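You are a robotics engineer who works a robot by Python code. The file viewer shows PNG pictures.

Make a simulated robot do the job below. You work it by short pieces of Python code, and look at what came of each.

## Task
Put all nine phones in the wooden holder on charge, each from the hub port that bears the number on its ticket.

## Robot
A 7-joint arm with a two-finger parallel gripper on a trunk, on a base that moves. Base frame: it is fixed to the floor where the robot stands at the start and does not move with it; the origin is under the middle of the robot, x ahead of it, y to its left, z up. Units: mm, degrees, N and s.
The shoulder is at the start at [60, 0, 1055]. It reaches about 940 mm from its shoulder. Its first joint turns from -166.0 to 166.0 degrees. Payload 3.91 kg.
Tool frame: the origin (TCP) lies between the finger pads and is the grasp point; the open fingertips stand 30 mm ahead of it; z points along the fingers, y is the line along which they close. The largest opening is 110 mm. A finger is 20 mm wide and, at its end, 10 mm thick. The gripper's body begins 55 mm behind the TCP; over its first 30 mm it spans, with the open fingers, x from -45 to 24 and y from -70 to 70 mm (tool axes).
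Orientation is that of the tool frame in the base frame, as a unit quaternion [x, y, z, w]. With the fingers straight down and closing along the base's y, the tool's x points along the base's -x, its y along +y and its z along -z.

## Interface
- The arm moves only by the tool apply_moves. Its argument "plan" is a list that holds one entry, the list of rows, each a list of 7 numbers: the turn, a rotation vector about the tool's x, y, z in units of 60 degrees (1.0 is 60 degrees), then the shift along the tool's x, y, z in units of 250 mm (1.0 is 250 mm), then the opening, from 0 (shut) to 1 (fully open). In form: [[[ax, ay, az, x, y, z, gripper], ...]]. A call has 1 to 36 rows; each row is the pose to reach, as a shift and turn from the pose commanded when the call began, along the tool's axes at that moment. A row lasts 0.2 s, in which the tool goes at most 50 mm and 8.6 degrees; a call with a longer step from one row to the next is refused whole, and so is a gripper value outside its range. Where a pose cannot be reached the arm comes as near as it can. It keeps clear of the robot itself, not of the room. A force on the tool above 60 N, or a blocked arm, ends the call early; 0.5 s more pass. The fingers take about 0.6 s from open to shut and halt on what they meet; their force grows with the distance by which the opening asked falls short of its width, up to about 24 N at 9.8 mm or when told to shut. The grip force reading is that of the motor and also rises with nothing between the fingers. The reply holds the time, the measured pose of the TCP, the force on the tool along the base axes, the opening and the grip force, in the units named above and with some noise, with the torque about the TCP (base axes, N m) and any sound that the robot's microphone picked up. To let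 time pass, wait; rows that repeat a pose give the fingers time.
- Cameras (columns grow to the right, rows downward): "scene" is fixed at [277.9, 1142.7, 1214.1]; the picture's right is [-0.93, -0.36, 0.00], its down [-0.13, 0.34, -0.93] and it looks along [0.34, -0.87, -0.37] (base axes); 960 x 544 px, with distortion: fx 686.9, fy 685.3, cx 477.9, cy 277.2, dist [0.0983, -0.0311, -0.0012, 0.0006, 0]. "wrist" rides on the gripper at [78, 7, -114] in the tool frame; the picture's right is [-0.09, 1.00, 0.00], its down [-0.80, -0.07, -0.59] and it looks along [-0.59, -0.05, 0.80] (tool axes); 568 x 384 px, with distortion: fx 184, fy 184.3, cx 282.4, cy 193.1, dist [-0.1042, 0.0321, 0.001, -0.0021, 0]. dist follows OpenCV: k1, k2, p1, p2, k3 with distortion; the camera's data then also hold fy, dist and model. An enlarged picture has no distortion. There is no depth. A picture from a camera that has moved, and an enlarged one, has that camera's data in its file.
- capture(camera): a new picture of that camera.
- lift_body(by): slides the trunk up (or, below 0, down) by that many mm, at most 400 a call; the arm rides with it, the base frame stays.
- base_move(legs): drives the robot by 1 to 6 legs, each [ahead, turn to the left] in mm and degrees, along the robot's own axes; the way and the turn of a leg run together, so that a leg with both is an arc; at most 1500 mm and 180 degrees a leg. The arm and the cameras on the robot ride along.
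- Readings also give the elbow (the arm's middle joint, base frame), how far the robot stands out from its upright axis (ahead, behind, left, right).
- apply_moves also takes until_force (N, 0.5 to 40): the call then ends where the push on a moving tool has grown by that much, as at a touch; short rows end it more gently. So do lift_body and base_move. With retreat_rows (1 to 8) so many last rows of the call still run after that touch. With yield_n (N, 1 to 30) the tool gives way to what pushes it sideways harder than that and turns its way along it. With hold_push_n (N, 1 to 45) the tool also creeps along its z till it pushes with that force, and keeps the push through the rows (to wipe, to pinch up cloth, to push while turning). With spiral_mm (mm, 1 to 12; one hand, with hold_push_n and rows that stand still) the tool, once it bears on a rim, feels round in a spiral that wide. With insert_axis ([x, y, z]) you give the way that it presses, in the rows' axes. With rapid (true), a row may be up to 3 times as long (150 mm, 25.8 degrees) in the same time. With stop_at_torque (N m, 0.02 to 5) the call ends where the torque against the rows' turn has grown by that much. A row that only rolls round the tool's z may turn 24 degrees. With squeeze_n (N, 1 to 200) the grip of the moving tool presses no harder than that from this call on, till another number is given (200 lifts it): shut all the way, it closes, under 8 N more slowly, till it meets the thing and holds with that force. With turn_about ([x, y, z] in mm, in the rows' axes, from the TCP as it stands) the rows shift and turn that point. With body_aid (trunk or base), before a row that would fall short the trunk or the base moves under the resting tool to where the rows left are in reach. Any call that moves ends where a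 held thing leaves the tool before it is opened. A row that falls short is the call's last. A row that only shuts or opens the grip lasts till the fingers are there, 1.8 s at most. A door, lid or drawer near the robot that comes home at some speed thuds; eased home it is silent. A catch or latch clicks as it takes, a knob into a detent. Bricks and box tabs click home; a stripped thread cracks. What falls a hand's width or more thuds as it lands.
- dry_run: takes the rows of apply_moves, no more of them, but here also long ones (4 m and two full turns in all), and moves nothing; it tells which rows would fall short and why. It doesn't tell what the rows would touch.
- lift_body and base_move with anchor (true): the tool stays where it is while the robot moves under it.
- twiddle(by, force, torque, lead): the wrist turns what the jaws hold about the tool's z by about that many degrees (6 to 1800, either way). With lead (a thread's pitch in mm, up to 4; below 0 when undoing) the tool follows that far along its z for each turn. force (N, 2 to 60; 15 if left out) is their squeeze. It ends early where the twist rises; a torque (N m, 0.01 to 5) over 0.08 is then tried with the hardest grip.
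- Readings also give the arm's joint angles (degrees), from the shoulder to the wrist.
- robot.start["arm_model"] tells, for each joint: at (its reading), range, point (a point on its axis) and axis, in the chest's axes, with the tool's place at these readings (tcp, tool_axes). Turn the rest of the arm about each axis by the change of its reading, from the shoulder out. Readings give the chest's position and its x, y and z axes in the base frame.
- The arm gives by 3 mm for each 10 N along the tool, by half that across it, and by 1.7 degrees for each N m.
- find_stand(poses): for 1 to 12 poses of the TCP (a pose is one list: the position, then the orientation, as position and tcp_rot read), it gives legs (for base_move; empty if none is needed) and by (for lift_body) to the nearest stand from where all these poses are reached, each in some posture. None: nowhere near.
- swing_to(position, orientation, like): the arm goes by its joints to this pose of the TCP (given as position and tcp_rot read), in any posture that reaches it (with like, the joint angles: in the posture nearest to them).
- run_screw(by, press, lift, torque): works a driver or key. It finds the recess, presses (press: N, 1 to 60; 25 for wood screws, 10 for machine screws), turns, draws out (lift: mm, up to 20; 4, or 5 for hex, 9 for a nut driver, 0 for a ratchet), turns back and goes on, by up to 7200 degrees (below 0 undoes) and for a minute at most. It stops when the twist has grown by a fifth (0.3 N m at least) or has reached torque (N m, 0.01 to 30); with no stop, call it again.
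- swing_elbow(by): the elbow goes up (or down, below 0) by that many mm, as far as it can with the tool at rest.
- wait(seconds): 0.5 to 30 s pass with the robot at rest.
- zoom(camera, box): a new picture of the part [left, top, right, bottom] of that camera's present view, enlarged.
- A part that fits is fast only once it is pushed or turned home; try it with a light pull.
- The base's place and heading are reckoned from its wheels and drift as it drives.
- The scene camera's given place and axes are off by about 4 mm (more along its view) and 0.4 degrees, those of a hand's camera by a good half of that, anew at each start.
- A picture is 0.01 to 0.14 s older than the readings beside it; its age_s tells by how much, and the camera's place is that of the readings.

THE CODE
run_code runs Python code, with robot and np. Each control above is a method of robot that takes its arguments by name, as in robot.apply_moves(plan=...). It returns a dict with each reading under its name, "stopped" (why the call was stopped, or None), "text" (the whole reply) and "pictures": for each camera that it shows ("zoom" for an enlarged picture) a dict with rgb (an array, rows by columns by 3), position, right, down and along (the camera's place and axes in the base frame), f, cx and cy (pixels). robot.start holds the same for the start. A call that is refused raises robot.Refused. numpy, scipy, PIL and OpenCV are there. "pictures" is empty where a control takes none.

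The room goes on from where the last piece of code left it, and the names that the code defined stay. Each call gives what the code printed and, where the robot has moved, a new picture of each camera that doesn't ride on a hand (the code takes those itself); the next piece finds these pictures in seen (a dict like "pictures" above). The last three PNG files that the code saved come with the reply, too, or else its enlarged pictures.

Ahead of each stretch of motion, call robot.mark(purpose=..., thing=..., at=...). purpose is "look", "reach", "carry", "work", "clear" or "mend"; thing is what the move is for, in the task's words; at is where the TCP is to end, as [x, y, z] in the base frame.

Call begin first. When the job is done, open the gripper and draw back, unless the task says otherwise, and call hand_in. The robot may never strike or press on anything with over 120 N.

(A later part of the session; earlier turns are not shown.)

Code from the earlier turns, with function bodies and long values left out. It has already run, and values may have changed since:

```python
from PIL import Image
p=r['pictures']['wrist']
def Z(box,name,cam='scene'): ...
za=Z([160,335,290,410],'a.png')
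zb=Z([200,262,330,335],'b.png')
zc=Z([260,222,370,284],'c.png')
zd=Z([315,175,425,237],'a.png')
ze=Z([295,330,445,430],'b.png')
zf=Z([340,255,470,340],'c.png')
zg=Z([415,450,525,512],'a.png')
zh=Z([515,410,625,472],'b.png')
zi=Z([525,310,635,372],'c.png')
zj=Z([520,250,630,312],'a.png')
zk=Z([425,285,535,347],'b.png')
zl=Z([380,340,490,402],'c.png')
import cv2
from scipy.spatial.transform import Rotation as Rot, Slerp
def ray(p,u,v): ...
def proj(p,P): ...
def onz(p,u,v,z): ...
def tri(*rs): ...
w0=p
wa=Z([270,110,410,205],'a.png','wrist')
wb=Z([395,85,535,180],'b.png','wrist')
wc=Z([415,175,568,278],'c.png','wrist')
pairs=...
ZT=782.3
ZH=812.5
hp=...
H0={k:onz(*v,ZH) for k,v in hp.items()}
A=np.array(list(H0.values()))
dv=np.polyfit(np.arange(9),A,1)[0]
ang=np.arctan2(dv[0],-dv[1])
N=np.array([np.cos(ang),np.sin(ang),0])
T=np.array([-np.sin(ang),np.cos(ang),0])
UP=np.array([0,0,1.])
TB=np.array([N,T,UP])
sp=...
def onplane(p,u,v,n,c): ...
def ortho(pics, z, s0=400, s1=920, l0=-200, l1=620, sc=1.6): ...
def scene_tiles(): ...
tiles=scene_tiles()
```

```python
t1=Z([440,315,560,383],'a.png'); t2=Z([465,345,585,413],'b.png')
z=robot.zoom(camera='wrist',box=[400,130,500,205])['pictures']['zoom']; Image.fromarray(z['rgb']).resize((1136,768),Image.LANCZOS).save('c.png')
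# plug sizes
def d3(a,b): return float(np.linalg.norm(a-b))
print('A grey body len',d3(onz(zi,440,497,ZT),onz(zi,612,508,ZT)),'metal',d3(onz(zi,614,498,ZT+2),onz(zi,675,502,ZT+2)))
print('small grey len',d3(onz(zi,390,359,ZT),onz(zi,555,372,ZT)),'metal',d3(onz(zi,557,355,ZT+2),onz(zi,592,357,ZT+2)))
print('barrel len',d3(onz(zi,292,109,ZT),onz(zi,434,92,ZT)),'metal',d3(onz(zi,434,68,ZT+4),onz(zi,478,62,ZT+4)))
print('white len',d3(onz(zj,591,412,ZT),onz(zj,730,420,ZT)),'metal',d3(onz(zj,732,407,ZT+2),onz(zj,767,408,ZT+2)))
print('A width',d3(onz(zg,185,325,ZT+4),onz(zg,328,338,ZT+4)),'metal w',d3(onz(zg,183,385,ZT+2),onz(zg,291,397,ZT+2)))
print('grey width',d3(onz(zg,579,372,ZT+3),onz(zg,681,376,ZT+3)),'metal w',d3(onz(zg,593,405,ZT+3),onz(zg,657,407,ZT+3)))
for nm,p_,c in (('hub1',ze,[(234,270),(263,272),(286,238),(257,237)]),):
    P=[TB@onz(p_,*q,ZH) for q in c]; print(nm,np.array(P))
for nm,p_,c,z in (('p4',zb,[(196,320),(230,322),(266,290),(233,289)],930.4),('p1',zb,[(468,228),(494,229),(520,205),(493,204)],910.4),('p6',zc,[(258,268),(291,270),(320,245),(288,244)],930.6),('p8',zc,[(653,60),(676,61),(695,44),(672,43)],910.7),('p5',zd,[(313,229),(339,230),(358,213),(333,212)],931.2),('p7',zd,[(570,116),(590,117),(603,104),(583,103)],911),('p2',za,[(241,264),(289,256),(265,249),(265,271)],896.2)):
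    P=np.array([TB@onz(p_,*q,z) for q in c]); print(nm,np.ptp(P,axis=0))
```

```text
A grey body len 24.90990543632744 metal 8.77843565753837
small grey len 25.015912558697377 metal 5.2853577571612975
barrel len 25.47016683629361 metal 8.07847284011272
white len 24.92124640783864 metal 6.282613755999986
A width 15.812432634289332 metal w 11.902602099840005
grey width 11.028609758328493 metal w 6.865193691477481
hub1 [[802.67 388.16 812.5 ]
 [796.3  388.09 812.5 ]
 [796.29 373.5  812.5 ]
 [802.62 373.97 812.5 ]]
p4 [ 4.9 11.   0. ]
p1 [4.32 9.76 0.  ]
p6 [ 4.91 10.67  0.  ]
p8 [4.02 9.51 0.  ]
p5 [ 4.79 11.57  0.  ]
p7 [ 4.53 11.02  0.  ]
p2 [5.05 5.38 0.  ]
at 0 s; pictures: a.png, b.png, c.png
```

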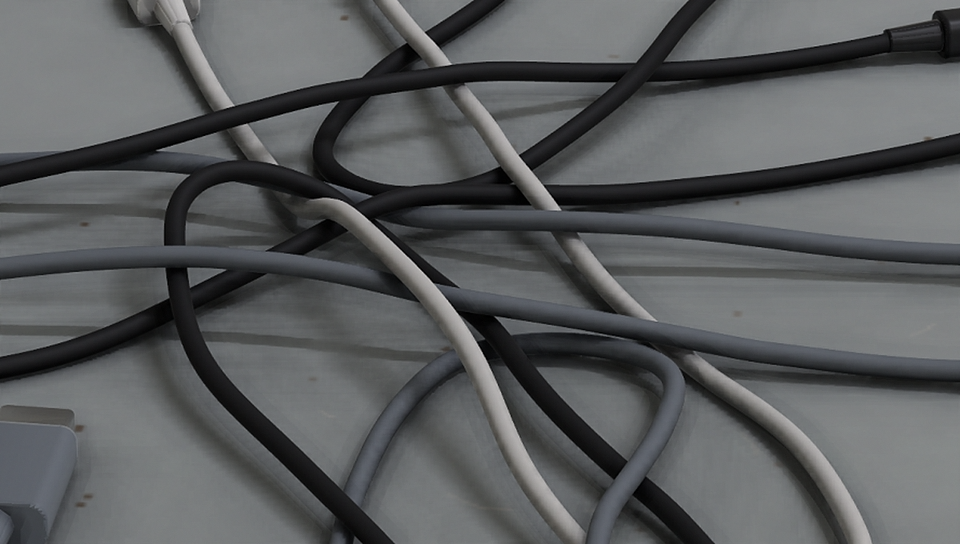

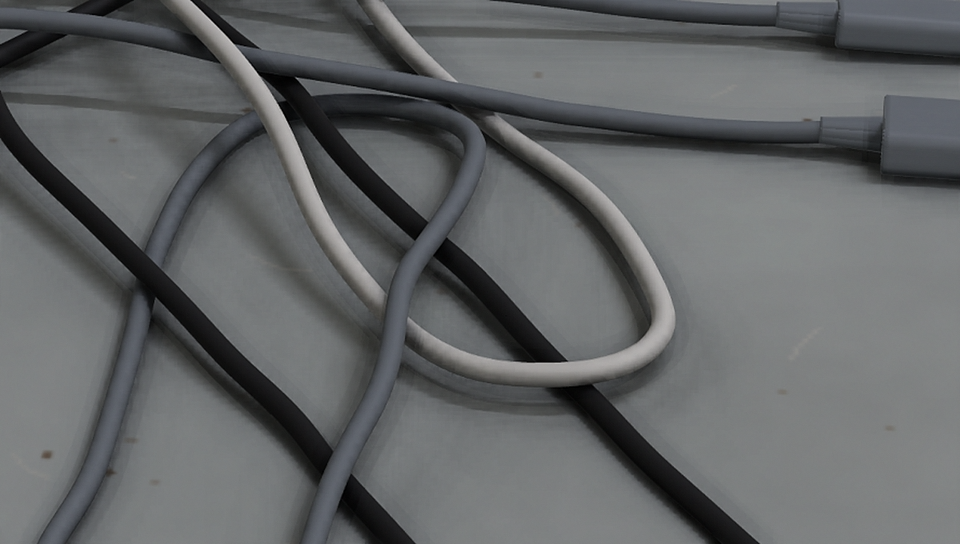

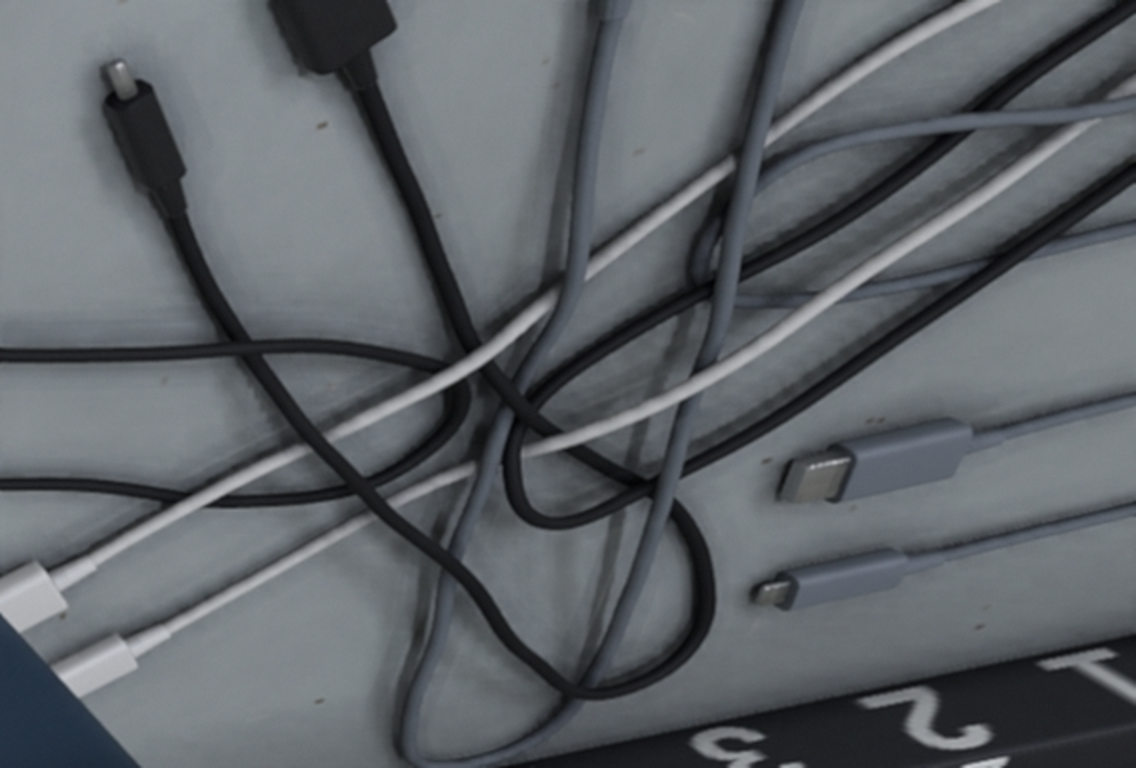

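```python
from scipy.optimize import least_squares
AM=robot.start['arm_model']
Q0=np.array(AM['at']);PT=np.array(AM['point']);AX=np.array(AM['axis']);RG=np.array(AM['range'])
def fk(q):
    R=np.eye(3);t=np.zeros(3);pts=[]
    for i in range(7):
        pts.append(R@PT[i]+t)
        Ri=Rot.from_rotvec(AX[i]/np.linalg.norm(AX[i])*np.radians(q[i]-Q0[i])).as_matrix()
        t=t+R@(PT[i]-Ri@PT[i]);R=R@Ri
    return R@np.array(AM['tcp'])+t,R@np.array(AM['tool_axes']).T,np.array(pts)
def W(s,l,z): return s*N+l*T+z*UP
def Rpick(yaw,a,opt='A'):
    # yaw: plug direction in table frame, deg from +n toward +t
    d=np.cos(np.radians(yaw))*N+np.sin(np.radians(yaw))*T; return Rplug(d,UP,a,opt)
def Rplug(d,u,a,opt='A'):
    a=np.radians(a); z=np.cos(a)*d-np.sin(a)*u; x=np.sin(a)*d+np.cos(a)*u
    if opt=='B': x=-x
    return np.array([x,np.cross(z,x),z]).T
def Rins(a,opt='A'): return Rplug(-UP,-N,a,opt)
def ik(P,R,chest,head,q0):
    Rc=Rot.from_euler('z',head,degrees=True).as_matrix(); Pl=Rc.T@(P-chest); Rl=Rc.T@R
    def f(q):
        p,r,_=fk(q); return np.r_[p-Pl,200*Rot.from_matrix(r@Rl.T).as_rotvec(),0.01*q[2],0.001*(q-q0)]
    s=least_squares(f,np.clip(q0,RG[:,0]+1,RG[:,1]-1),bounds=(RG[:,0],RG[:,1])); return s.x,np.linalg.norm(s.fun[:6])
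tests={'G1a':(W(682,345,810),Rpick(-90,42)),'W1a':(W(655,120,810),Rpick(-68,42)),'W2a':(W(520,65,810),Rpick(180,42)),'W3a':(W(525,-95,810),Rpick(-168,42)),
'G2a':(W(638,480,810),Rpick(88,42)),'B1a':(W(560,415,810),Rpick(125,42)),'G3a':(W(535,255,810),Rpick(180,42)),'B3a':(W(545,-5,810),Rpick(-105,42)),
'h1':(W(775,381,845),Rins(42)),'h5':(W(775,207,845),Rins(42)),'h9':(W(775,32,845),Rins(42)),'p2':(W(845,526,930),Rins(60)),'p7':(W(845,-114,950),Rins(60)),'p6':(W(845,287,1000),Rins(60))}
for sb,zc_ in ((110,1055),(110,950),(60,950)):
    print(sb,zc_)
    for k,(P,R) in tests.items():
        q,e=ik(P,R,W(sb,210,zc_),13,np.array([0,40,0,90,0,50,0.])); print(' ',k,q.round(0),round(e,1))
```

```text
110 1055
  G1a [-29.  61.  -0.  83. -43.  71. -33.] 0.0
  W1a [ -7.  49.  -0. 117. -92.  46. -19.] 0.0
  W2a [ 16.  55.  -0.  99. -12.  74.  -8.] 0.0
  W3a [ 28.  59.  -0.  87. -30.  76. -22.] 0.0
  G2a [-14.  51.   0. 108.  87.  45.  28.] 0.0
  B1a [ -9.  52.   0. 107.  51.  59.  22.] 0.0
  G3a [-5. 55.  0. 99.  4. 74.  2.] 0.0
  B3a [  9.  48.  -0. 120. -74.  50. -16.] 0.0
  h1 [-21.  46.  -1. 106.  47. -18. -30.] 0.0
  h5 [  0.  44.   0. 112.  -1. -18.   0.] 0.0
  h9 [ 21.  47.   1. 105. -49. -18.  31.] 0.0
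  p2 [-33.  52.  -0.  85.  68. -30. -47.] 0.0
  p7 [ 33.  50.   0.  84. -73. -30.  52.] 0.0
  p6 [ -9.  35.  -0. 105.  22. -21. -16.] 0.0
110 950
  G1a [-29.  49.  -0.  86. -42.  77. -39.] 0.0
  W1a [ -7.  34.  -0. 120. -80.  47. -36.] 0.0
  W2a [ 16.  42.  -0. 101. -12.  84. -10.] 0.0
  W3a [ 28.  48.  -0.  89. -29.  84. -27.] 0.0
  G2a [-14.  38.   0. 111.  76.  47.  43.] 0.0
  B1a [ -9.  39.   0. 109.  47.  66.  32.] 0.0
  G3a [ -5.  42.   0. 102.   4.  84.   3.] 0.0
  B3a [  9.  33.  -0. 122. -65.  55. -31.] 0.0
  h1 [-20.  34.   0. 106. -92.  13. 107.] 0.0
  h5 [  0.  31.   0. 112.  -2.  -5.   1.] 0.0
  h9 [  21.   35.   -0.  105.   91.   14. -106.] 0.0
  p2 [-33.  42.  -0.  83. -93.  28. 111.] 0.0
  p7 [  33.   41.    0.   82.   87.   28. -104.] 0.0
  p6 [-10.  25.  -1. 100.  53.  -9. -48.] 0.0
60 950
  G1a [-27.  55.  -0.  73. -42.  81. -45.] 0.0
  W1a [ -6.  38.  -0. 110. -76.  47. -43.] 0.0
  W2a [ 14.  48.  -0.  90. -11.  90. -10.] 0.0
  W3a [ 26.  53.  -0.  77. -27.  90. -28.] 0.0
  G2a [-13.  43.   0. 100.  71.  49.  50.] 0.0
  B1a [-9. 43.  0. 99. 45. 71. 36.] 0.0
  G3a [-5. 47.  0. 90.  3. 90.  3.] 0.0
  B3a [  8.  37.  -0. 112. -61.  58. -36.] 0.0
  h1 [-19.  40.  -1.  95. -69.  12.  83.] 0.0
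  h5 [  1.  36.   0. 102.  -0.  -0.  -0.] 0.0
  h9 [ 20.  40.   1.  95.  68.  13. -82.] 0.0
  p2 [-30.  49.  -0.  71. -82.  26.  97.] 0.0
  p7 [ 31.  48.   1.  69.  76.  27. -91.] 0.0
  p6 [-19.  33. -16.  89.  38.  -1. -28.] 0.0
at 0 s; pictures: none, as the robot has not moved
```

```python
robot.mark(purpose='reach',thing='cables on the table',at=[467,288,1046])
r=robot.base_move(legs=[[0,76],[234,0],[0,-63]])
print(r['text'])
w1=robot.capture(camera='wrist')['pictures']['wrist']
Image.fromarray(w1['rgb']).resize((1136,768),Image.LANCZOS).save('a.png')
```

```text
time_s: 7.7
position: [467.4, 281.8, 1046.3]
tcp_rot: [-0.112, 0.994, 0.0, 0.0]
contact_force: [-0.5, -0.1, -0.1]
wrist_torque: [0.0, 0.03, 0.02]
grip_width: 109.9
gripper_force: 0.1
joint angles: [6.3, 1.9, 0.5, 125.3, 0.0, 52.8, -5.9]
elbow: [168.7, 243.9, 1434.5]
trunk travel left (down, up): [-500.0, 110.0]
robot x, y, heading: [63.7, 225.1, 12.7]
stands out: [459.0, 259.0, 258.0, 258.0]
chest position: [59.9, 225.6, 1054.6]
chest axes: [[0.9753, 0.2207, 0.0], [-0.2207, 0.9753, -0.0001], [0.0, 0.0001, 1.0]]
at 8 s; pictures: scene, a.png
```

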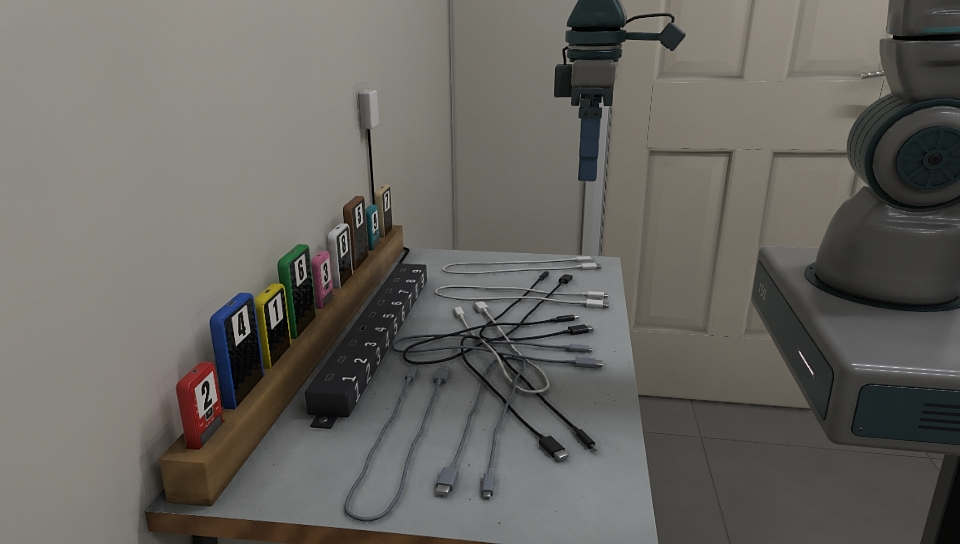

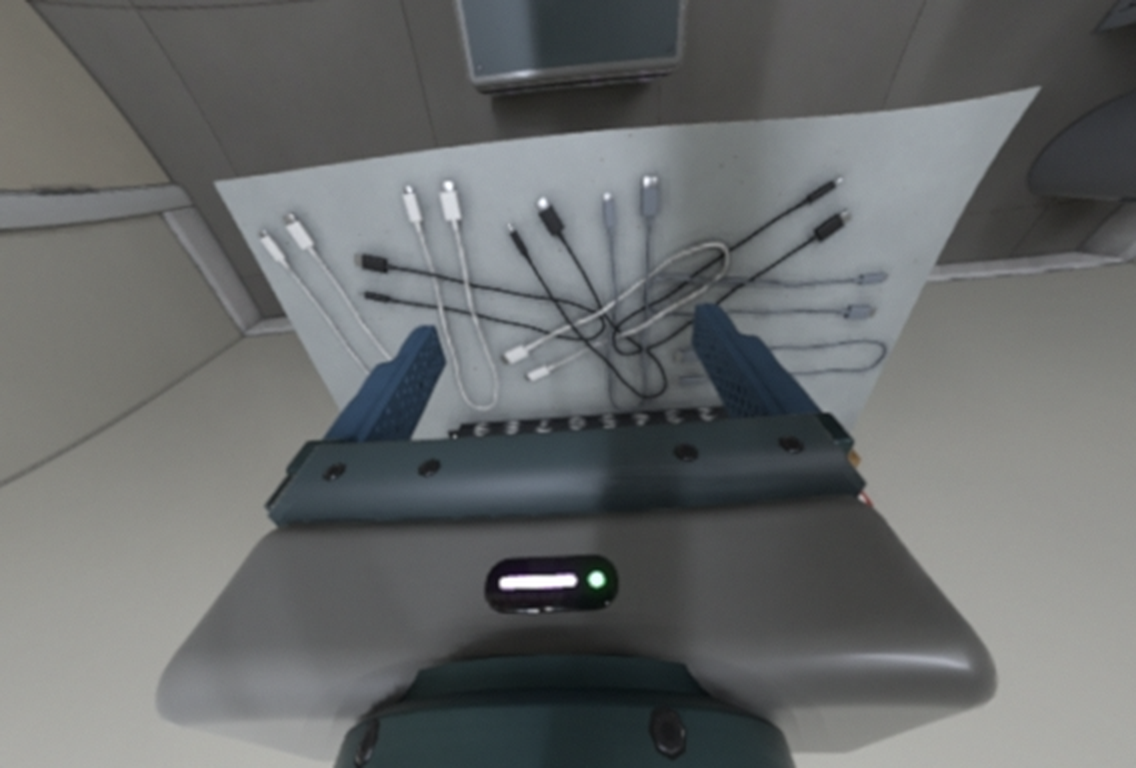

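```python
rs=[robot.capture(camera='wrist') for i in range(6)]
for r in rs: print(r['position'],r['tcp_rot'],r['pictures']['wrist']['position'],np.array2string(r['pictures']['wrist']['right'],precision=4),r['contact_force'],r['grip_width'],r['time_s'])
def wz(box):
    r=robot.zoom(camera='wrist',box=box); p=r['pictures']['zoom']; p['tcp']=np.array(r['position']); p['quat']=np.array(r['tcp_rot']); p['cam']='wrist'; p['gw']=r['grip_width']; return p
def sz(box):
    r=robot.zoom(camera='scene',box=box); p=r['pictures']['zoom']; p['tcp']=np.array(r['position']); p['quat']=np.array(r['tcp_rot']); p['cam']='scene'; p['gw']=r['grip_width']; return p
wt=[wz([u,v,u+120,v+81]) for v in (60,135) for u in (110,220,330)]
Image.fromarray(ortho(wt,ZT,420,800,-180,520,1.8)).save('a.png')
Image.fromarray(ortho(tiles,ZT,420,800,-180,520,1.8)).save('b.png')
fz=wz([180,130,400,240]); Image.fromarray(fz['rgb']).resize((1136,2*fz['rgb'].shape[0]),Image.LANCZOS).save('c.png')
```

```text
Traceback (most recent call last):
  File "code12", line 2, in <module>
    for r in rs: print(r['position'],r['tcp_rot'],r['pictures']['wrist']['position'],np.array2string(r['pictures']['wrist']['right'],precision=4),r['contact_force'],r['grip_width'],r['time_s'])
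                       ~^^^^^^^^^^^^
KeyError: 'position'
at 8 s; pictures: none, as the robot has not moved
```

```python
print(rs[0].keys(),rs[0]['text'])
for r in rs: print(r['pictures']['wrist']['position'],np.array2string(r['pictures']['wrist']['right'],precision=4))
def wz(box):
    p=robot.zoom(camera='wrist',box=box)['pictures']['zoom']; p['cam']='wrist'; return p
def sz(box):
    p=robot.zoom(camera='scene',box=box)['pictures']['zoom']; p['cam']='scene'; return p
wt=[wz([u,v,u+120,v+81]) for v in (60,135) for u in (110,220,330)]
print(wt[0]['position'],wt[1]['position'])
Image.fromarray(ortho(wt,ZT,420,800,-180,520,1.8)).save('a.png')
Image.fromarray(ortho(tiles,ZT,420,800,-180,520,1.8)).save('b.png')
fz=wz([180,130,400,240]); Image.fromarray(fz['rgb']).resize((1136,2*fz['rgb'].shape[0]),Image.LANCZOS).save('c.png')
```

```text
dict_keys(['stopped', 'text', 'taken', 'pictures']) taken
[ 390.8  270.5 1160. ] [-0.1343  0.991   0.0002]
[ 390.8  270.5 1160. ] [-0.1343  0.991   0.0002]
[ 390.8  270.5 1160. ] [-0.1343  0.991   0.0002]
[ 390.8  270.5 1160. ] [-0.1343  0.991   0.0002]
[ 390.8  270.5 1160. ] [-0.1343  0.991   0.0002]
[ 390.8  270.5 1160. ] [-0.1343  0.991   0.0002]
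[ 390.8  270.5 1160. ] [ 390.8  270.5 1160. ]
at 8 s; pictures: a.png, b.png, c.png
```

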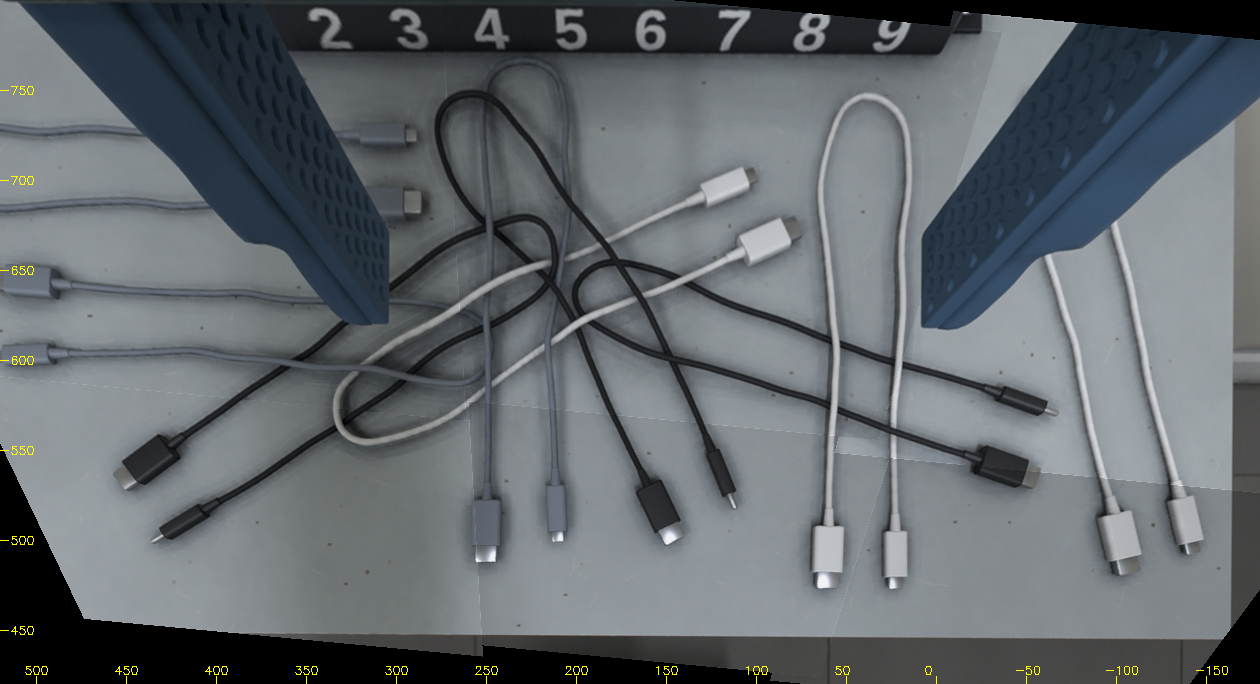

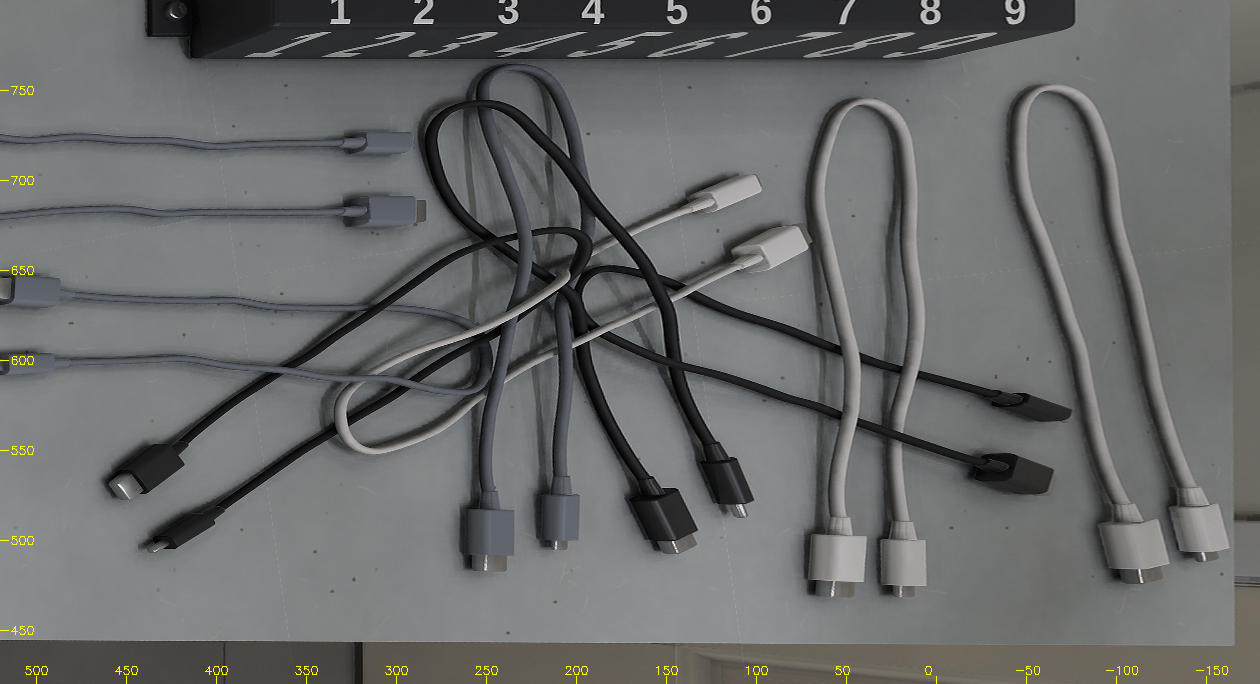

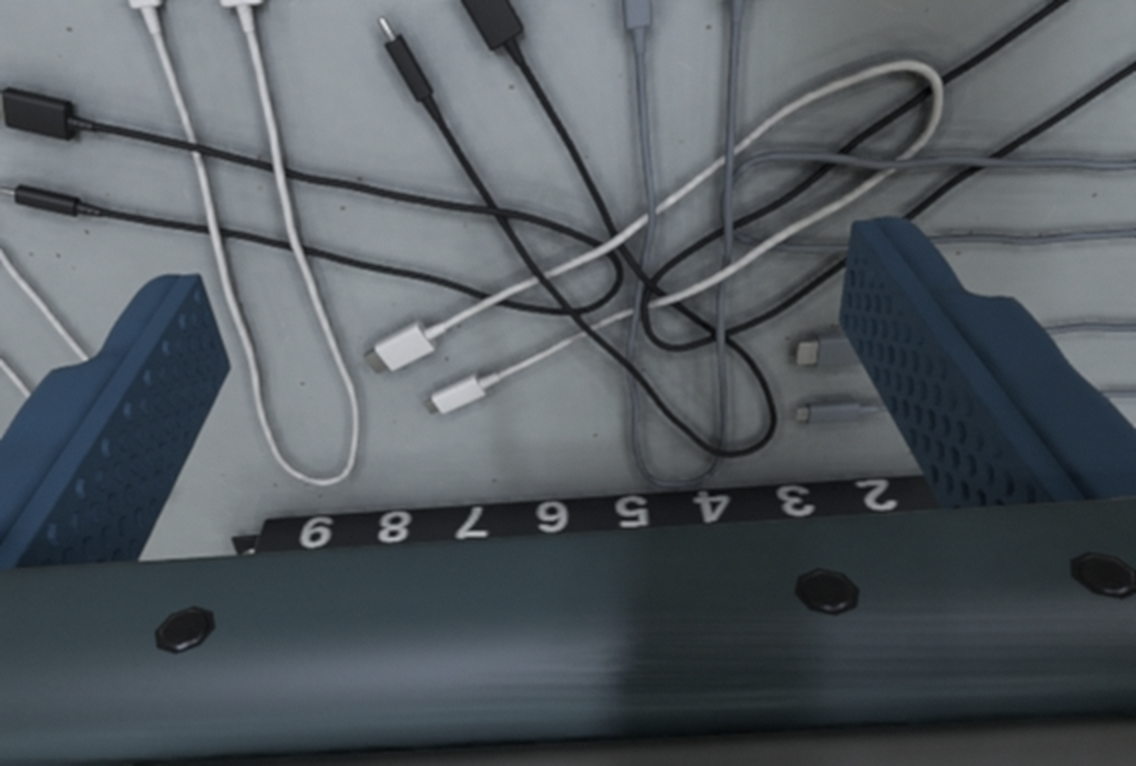

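```python
ST={}
def upd(r):
    ST['r']=r; ST['p']=np.array(r['position'],float); ST['R']=Rot.from_quat(r['tcp_rot']).as_matrix(); ST['q']=np.array(r['joint angles']); ST['gw']=r['grip_width']; ST['chest']=np.array(r['chest position']); ST['CA']=np.array(r['chest axes'])
    return r
ST['p']=np.array([467.4,281.8,1046.3]); ST['R']=Rot.from_quat([-0.112,0.994,0,0]).as_matrix(); ST['g']=1.0
ST['q']=np.array([6.3,1.9,0.5,125.3,0.0,52.8,-5.9]); ST['chest']=np.array([59.9,225.6,1054.6])
def camM(p): 
    M=np.array([p['right'],p['down'],p['along']]).T; U,_,V=np.linalg.svd(M); return U@V
R0=Rot.from_quat([0,1,0,-0.001]).as_matrix()
print(R0.T@(w0['position']-np.array([410.2,-34.5,1046.4]))); print(np.array2string(R0.T@camM(w0),precision=4))
print(ST['R'].T@(w1['position']-ST['p'])); print(np.array2string(ST['R'].T@camM(w1),precision=4))
for (u,v,y) in ((200,274,-55),(230,368,-55),(853,222,55),(838,320,55)):
    o,d=ray(fz,(u+.5)/2-.5,(v+.5)/2-.5); o=ST['R'].T@(o-ST['p']); d=ST['R'].T@d; print(o+d*(y-o[1])/d[1], o+d*(30-o[2])/d[2])
f1=wz([180,150,250,200]); f2=wz([325,140,395,190])
Image.fromarray(np.hstack([f1['rgb'],f2['rgb']])).save('a.png'); print(f1['rgb'].shape)
g1=sz([530,60,660,190]); Image.fromarray(g1['rgb']).save('b.png')
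```

```text
[  77.53    5.2  -114.25]
[[-0.0879 -0.799  -0.5948]
 [ 0.9961 -0.0704 -0.0526]
 [ 0.0002 -0.5971  0.8021]]
[  77.19    6.03 -113.7 ]
[[-0.0896 -0.8014 -0.5913]
 [ 0.996  -0.0722 -0.053 ]
 [-0.0003 -0.5937  0.8047]]
[ 11.92 -55.    25.46] [  9.79 -56.99  30.  ]
[ -6.72 -55.    24.89] [ -9.82 -57.25  30.  ]
[10.57 55.   27.49] [ 9.38 55.87 30.  ]
[-8.67 55.   28.44] [-9.61 55.54 30.  ]
(383, 568, 3)
at 8 s; pictures: a.png, b.png
```

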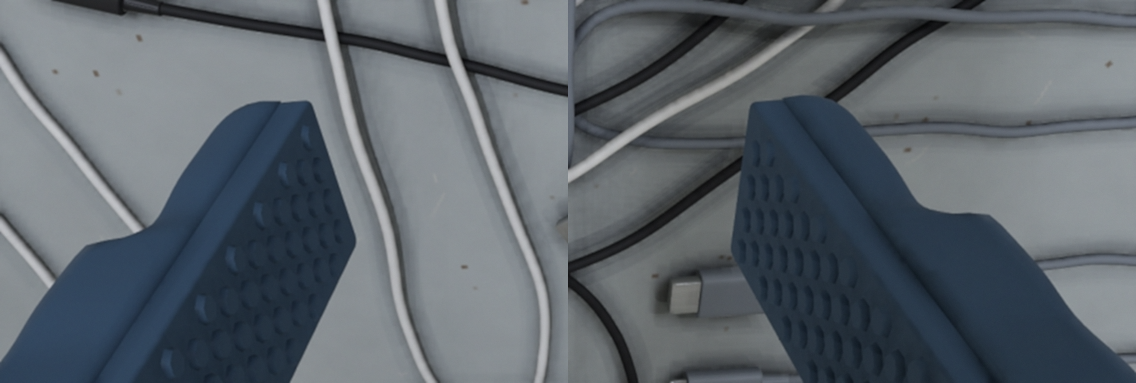

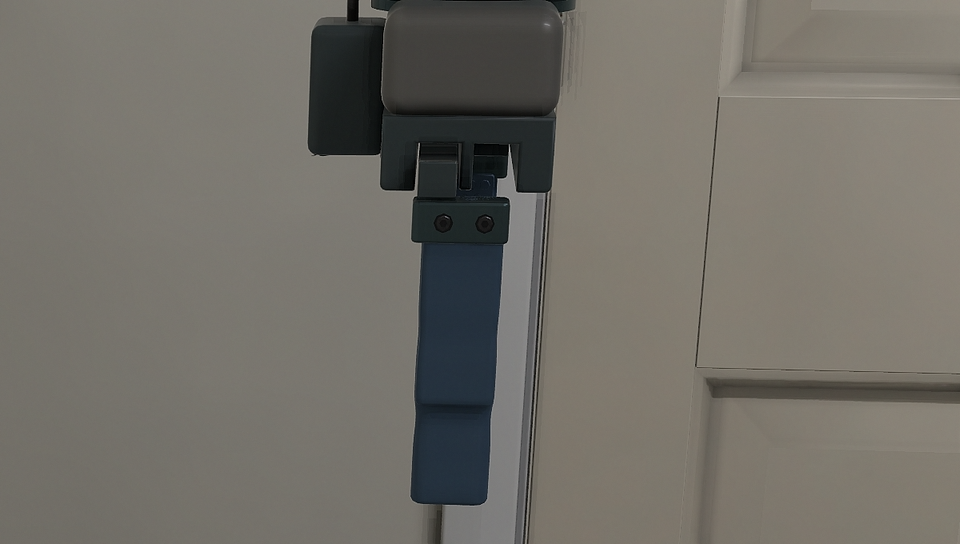

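```python
from scipy.interpolate import PchipInterpolator, CubicSpline
LOG=[]
def rows_from(poses):
    p0,R0=ST['p'],ST['R']
    return [[*map(float,Rot.from_matrix(R0.T@R).as_rotvec()/np.radians(60)),*map(float,R0.T@(p-p0)/250),float(np.clip(g,0,1))] for p,R,g in poses]
def path(wps,v=40,w=7.5,ease=True,nmin=2,sm=0.12):
    # wps: list of (p,R,g); corner-rounded polyline, eased at both ends
    P=[ST['p']]+[np.array(a[0],float) for a in wps]; Rs=[ST['R']]+[a[1] for a in wps]; G=[ST['g']]+[a[2] for a in wps]
    dt=[max(np.linalg.norm(P[i+1]-P[i])/v,np.degrees(Rot.from_matrix(Rs[i].T@Rs[i+1]).magnitude())/w,1e-3) for i in range(len(wps))]
    t=np.r_[0,np.cumsum(dt)]; Tt=t[-1]
    sl=Slerp(t,Rot.from_matrix(np.array(Rs))); P=np.array(P)
    n=max(nmin,int(np.ceil(Tt+(1.5 if ease else 0))))
    if ease and n>=3:
        wv=np.ones(n); wv[0]=wv[-1]=0.4
        if n>=6: wv[1]=wv[-2]=0.85
    else: wv=np.ones(n)
    u=np.cumsum(wv)/wv.sum()*Tt; out=[]
    for x in u:
        x=min(x,Tt); h=min(1.0,x,Tt-x) if len(wps)>1 else 0
        xs=np.clip(x+h*np.linspace(-1,1,7),0,Tt)
        p=np.array([np.interp(xs,t,P[:,k]).mean() for k in range(3)])
        out.append((p,sl(xs).mean().as_matrix(),np.interp(x,t,G)))
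    return out
def run(poses,show=True,**kw):
    r=None
    for i in range(0,len(poses),36):
        ch=poses[i:i+36]
        r=robot.apply_moves(plan=[rows_from(ch)],**kw); upd(r); ST['g']=ch[-1][2]; sync(r)
        if r['stopped']: break
    if show: brief(r)
    return r
MOUNT=[]
def sync(r):
    p=r['pictures'].get('wrist') or robot.capture(camera='wrist')['pictures']['wrist']
    ST['w']=p; MOUNT.append((ST['p'].copy(),ST['R'].copy(),np.array(p['position']),camM(p)))
def brief(r):
    print('stop:',r['stopped'],'| tcp',TB@ST['p'],'| F',TB@np.array(r['contact_force']),'| gw',r['grip_width'],r['gripper_force'],'| q',ST['q'].round(0),'| t',r['time_s'])
    known=('time_s','position','tcp_rot','contact_force','wrist_torque','grip_width','gripper_force','joint angles','elbow','trunk travel','robot x','stands out','chest ')
    for ln in r['text'].split('\n'):
        if not ln.startswith(known): print('   >',ln)
def dry(poses):
    r=robot.dry_run(plan=[rows_from(poses[:36])]); print(r['text']); return r
CA=np.array([-10,0,30.])
def tcp_for_C(C,R): return np.array(C)-R@CA
Rg=Rpick(-90,42); Pg=tcp_for_C(W(683.5,318,ZT+35),Rg)
ps=path([(Pg+np.array([0,0,60])+15*T,Rg,0.3),(Pg,Rg,0.27)]); print(len(ps)); dry(ps)
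```

```text
17
every row is in reach
at 8 s; pictures: scene
```

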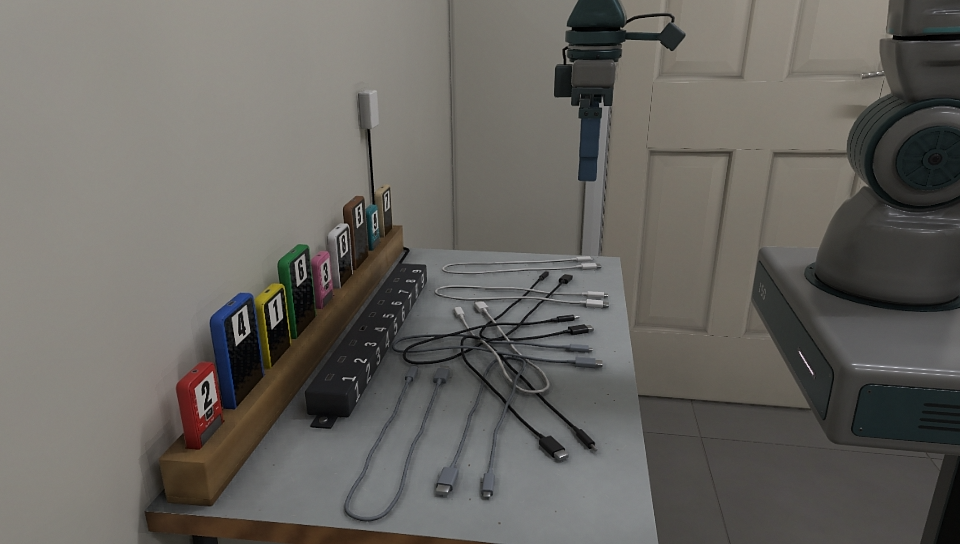

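```python
robot.mark(purpose='reach',thing='USB plug of the grey cable for phone 7',at=tcp_for_C(W(683.5,311.5,ZT),Rg).tolist())
r=run(ps); print(r['pictures'].keys())
print('err',TB@(ST['p']-Pg),np.degrees(Rot.from_matrix(ST['R']@Rg.T).as_rotvec()))
Image.fromarray(ST['w']['rgb']).resize((1136,768),Image.LANCZOS).save('a.png')
pz=wz([235,120,335,188]); Image.fromarray(pz['rgb']).resize((1136,2*pz['rgb'].shape[0]),Image.LANCZOS).save('b.png')
```

```text
stop: None | tcp [685.26 332.54 843.6 ] | F [-0.14 -0.17  0.4 ] | gw 29.3 0.1 | q [-23.  57.   8.  84. -49.  76. -32.] | t 11.7
   > joints allow a turn about the tool's z of: [280.0, -150.0]
dict_keys([])
err [ 1.76 -1.06 -1.21] [-0.15  0.17 -0.13]
at 12 s; pictures: scene, a.png, b.png
```

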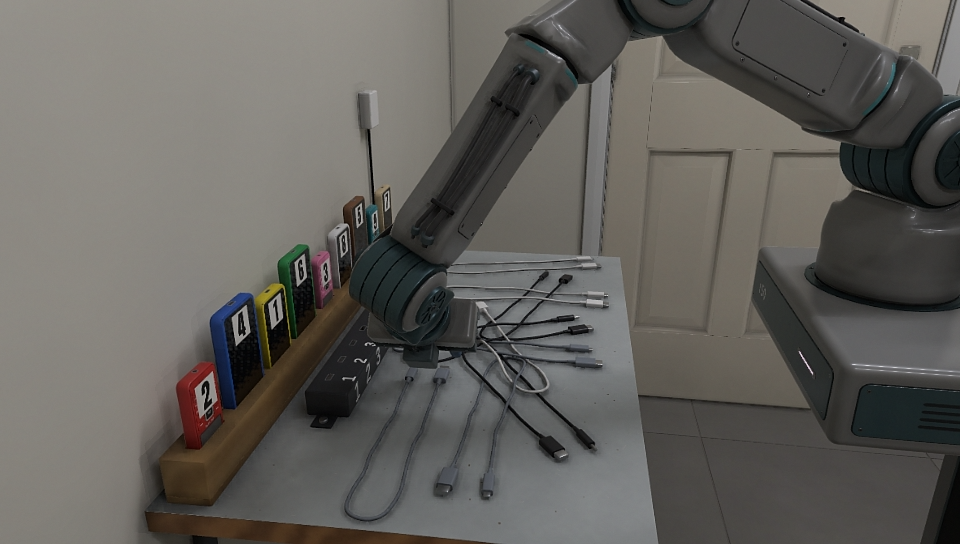

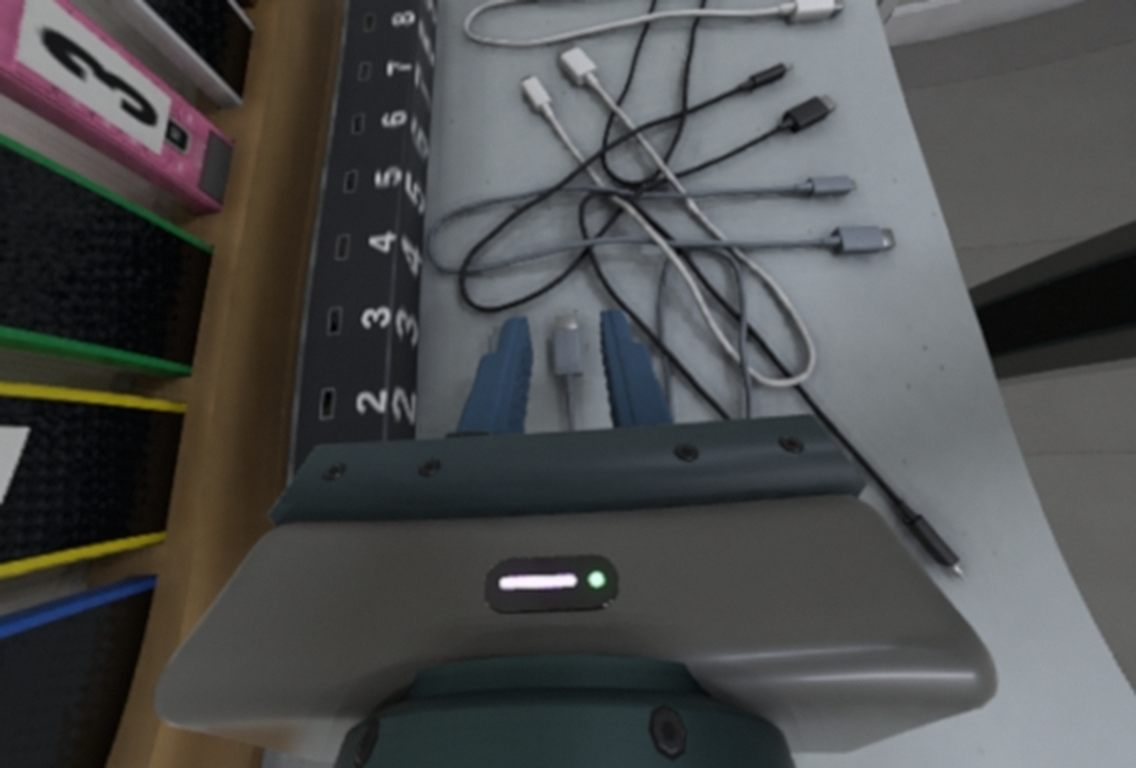

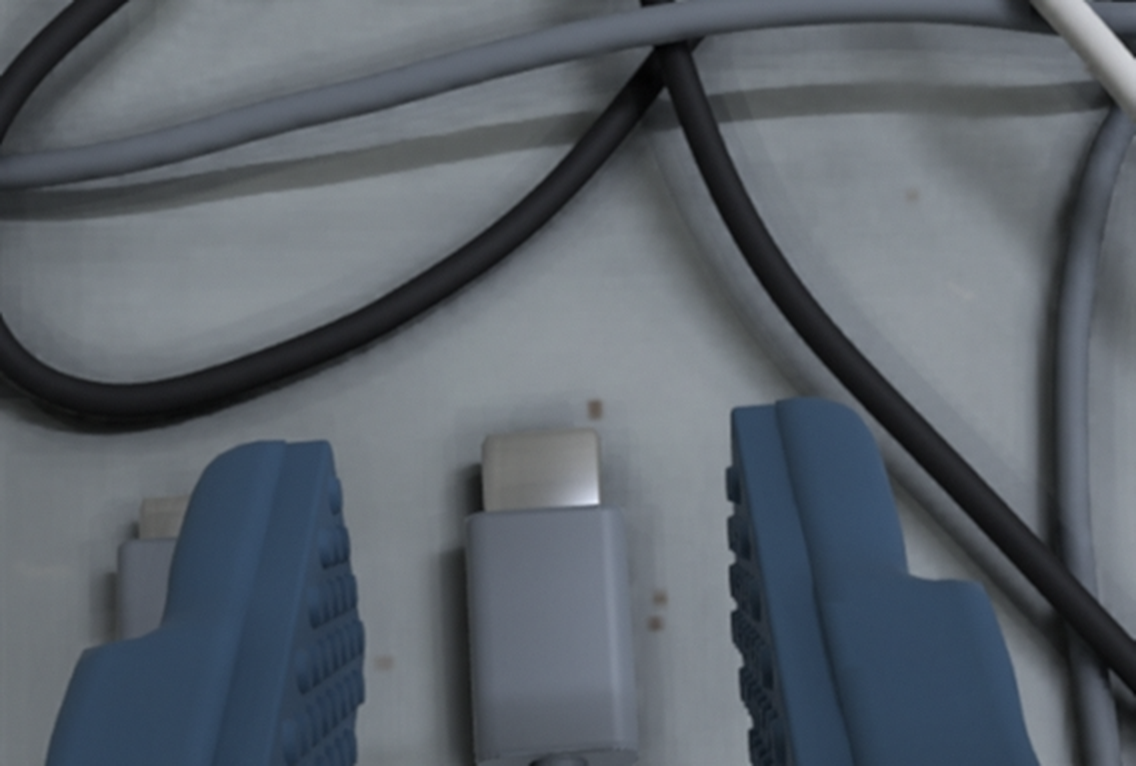

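```python
from scipy import ndimage as ndi
def specks(p,z=ZT):
    im=cv2.GaussianBlur(p['rgb'],(0,0),0.8); bg=cv2.medianBlur(p['rgb'],21).astype(float); im=im.astype(float)
    d=(bg[...,2]-im[...,2])/np.maximum(bg[...,2],1); dr=(bg[...,0]-im[...,0])/np.maximum(bg[...,0],1)
    lab,n=ndi.label(d>0.10); out=[]
    for i,sl in enumerate(ndi.find_objects(lab)):
        m=lab[sl]==i+1; h,w=m.shape
        if m.sum()<5 or h>22 or w>22: continue
        y0,x0=sl[0].start,sl[1].start
        if y0<6 or x0<6 or y0+h>d.shape[0]-6 or x0+w>d.shape[1]-6: continue
        if (d[sl][m]-dr[sl][m]).mean()<0.04: continue
        ring=im[y0-5:y0+h+5,x0-5:x0+w+5]; edge=np.r_[ring[0],ring[-1],ring[:,0],ring[:,-1]]
        if edge.mean(1).std()>5 or edge.mean()<70 or abs(edge[:,0].mean()-edge[:,2].mean())>16: continue
        ww=np.clip(d[sl]-0.08,0,None)*m; cy,cx=ndi.center_of_mass(ww); u,v=x0+cx,y0+cy
        P=TB@onz(p,u,v,z)
        if 445<P[0]<835 and -160<P[1]<590: out.append((u,v,P))
    return out
wt2=[wz([u,v,u+100,v+68]) for v in (0,60,120,170) for u in (150,235,320,405)]+[pz]
st=[sz([u,v,u+150,v+85]) for v in (245,320,395,459) for u in (250,385,520) if not (u==250 and v<390)]
sc_pics=[zg,zh,zi,zj,zk,zl,ze,zf,t1,t2]
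for p_ in sc_pics: p_['cam']='scene'
groups={'s':sc_pics+st,'w1':wt+[f1,f2],'w2':wt2}
SP={g:[(p_,u,v,P) for p_ in ps_ for u,v,P in specks(p_)] for g,ps_ in groups.items()}
print({g:len(v) for g,v in SP.items()})
import matplotlib; matplotlib.use('Agg'); import matplotlib.pyplot as plt
plt.figure(figsize=(13,7))
for g,mk in zip(SP,('x','+','.')):
    A=np.array([a[3] for a in SP[g]]); plt.plot(-A[:,1],A[:,0],mk,label=g)
plt.legend();plt.axis('equal');plt.tight_layout();plt.savefig('a.png');plt.close()
Image.fromarray(np.vstack([np.hstack([wt2[0]['rgb'],wt2[4]['rgb']]),np.hstack([wt2[8]['rgb'],wt2[12]['rgb']])])).save('b.png')
```

```text
{'s': 124, 'w1': 27, 'w2': 39}
Traceback (most recent call last):
  File "code17", line 25, in <module>
    import matplotlib; matplotlib.use('Agg'); import matplotlib.pyplot as plt
    ^^^^^^^^^^^^^^^^^
ModuleNotFoundError: No module named 'matplotlib'
at 12 s; pictures: 080_zoom.png, 081_zoom.png, 082_zoom.png
```

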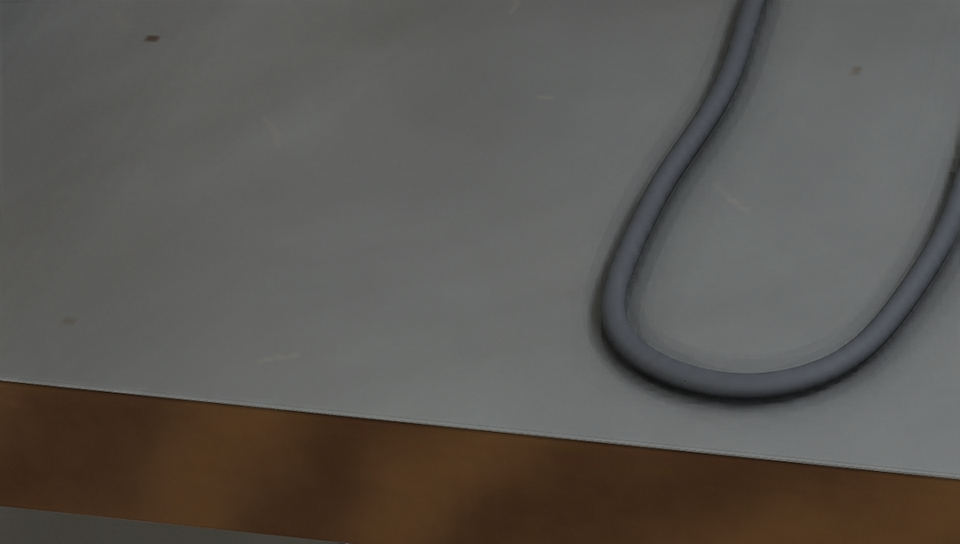

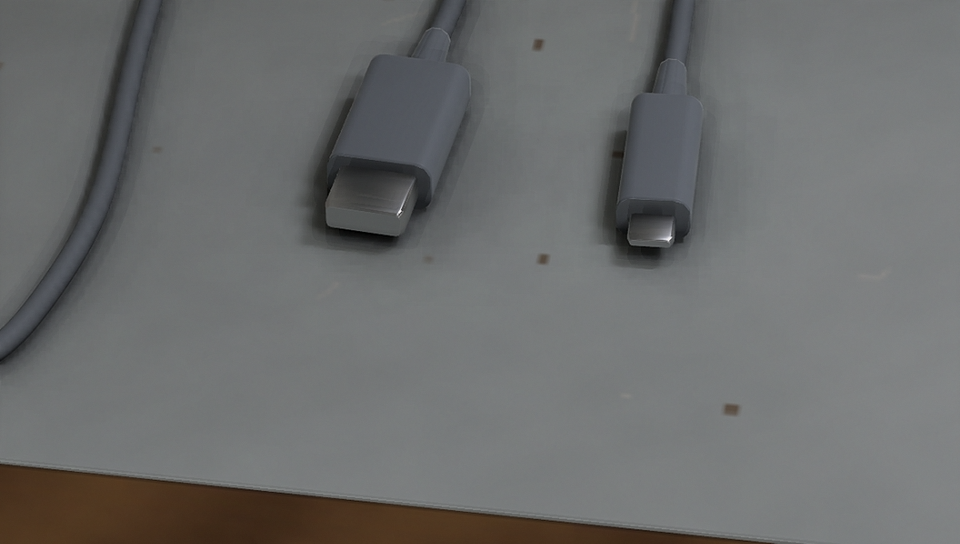

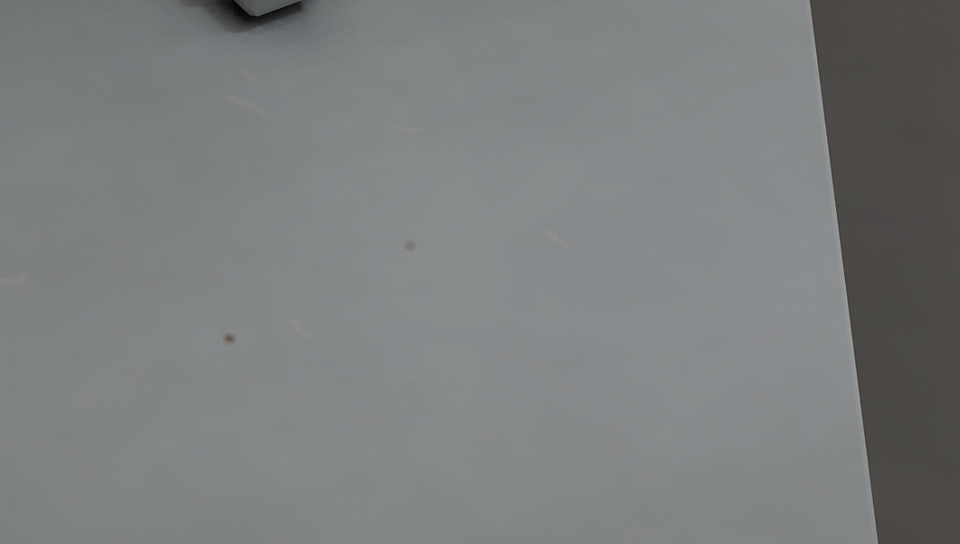

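```python
im=np.full((800,1400,3),255,np.uint8)
for g,c in zip(SP,((255,0,0),(0,160,0),(0,0,255))):
    for a in SP[g]:
        P=a[3]; cv2.circle(im,(int((600-P[1])*1.8),int((850-P[0])*1.8)),2,c,-1)
Image.fromarray(im).save('a.png')
Image.fromarray(np.vstack([np.hstack([wt2[0]['rgb'],wt2[4]['rgb']]),np.hstack([wt2[8]['rgb'],wt2[12]['rgb']])])).save('b.png')
for m in MOUNT: print(m[1].T@(m[2]-m[0]))
```

```text
[  77.48    6.85 -113.52]
at 12 s; pictures: a.png, b.png
```

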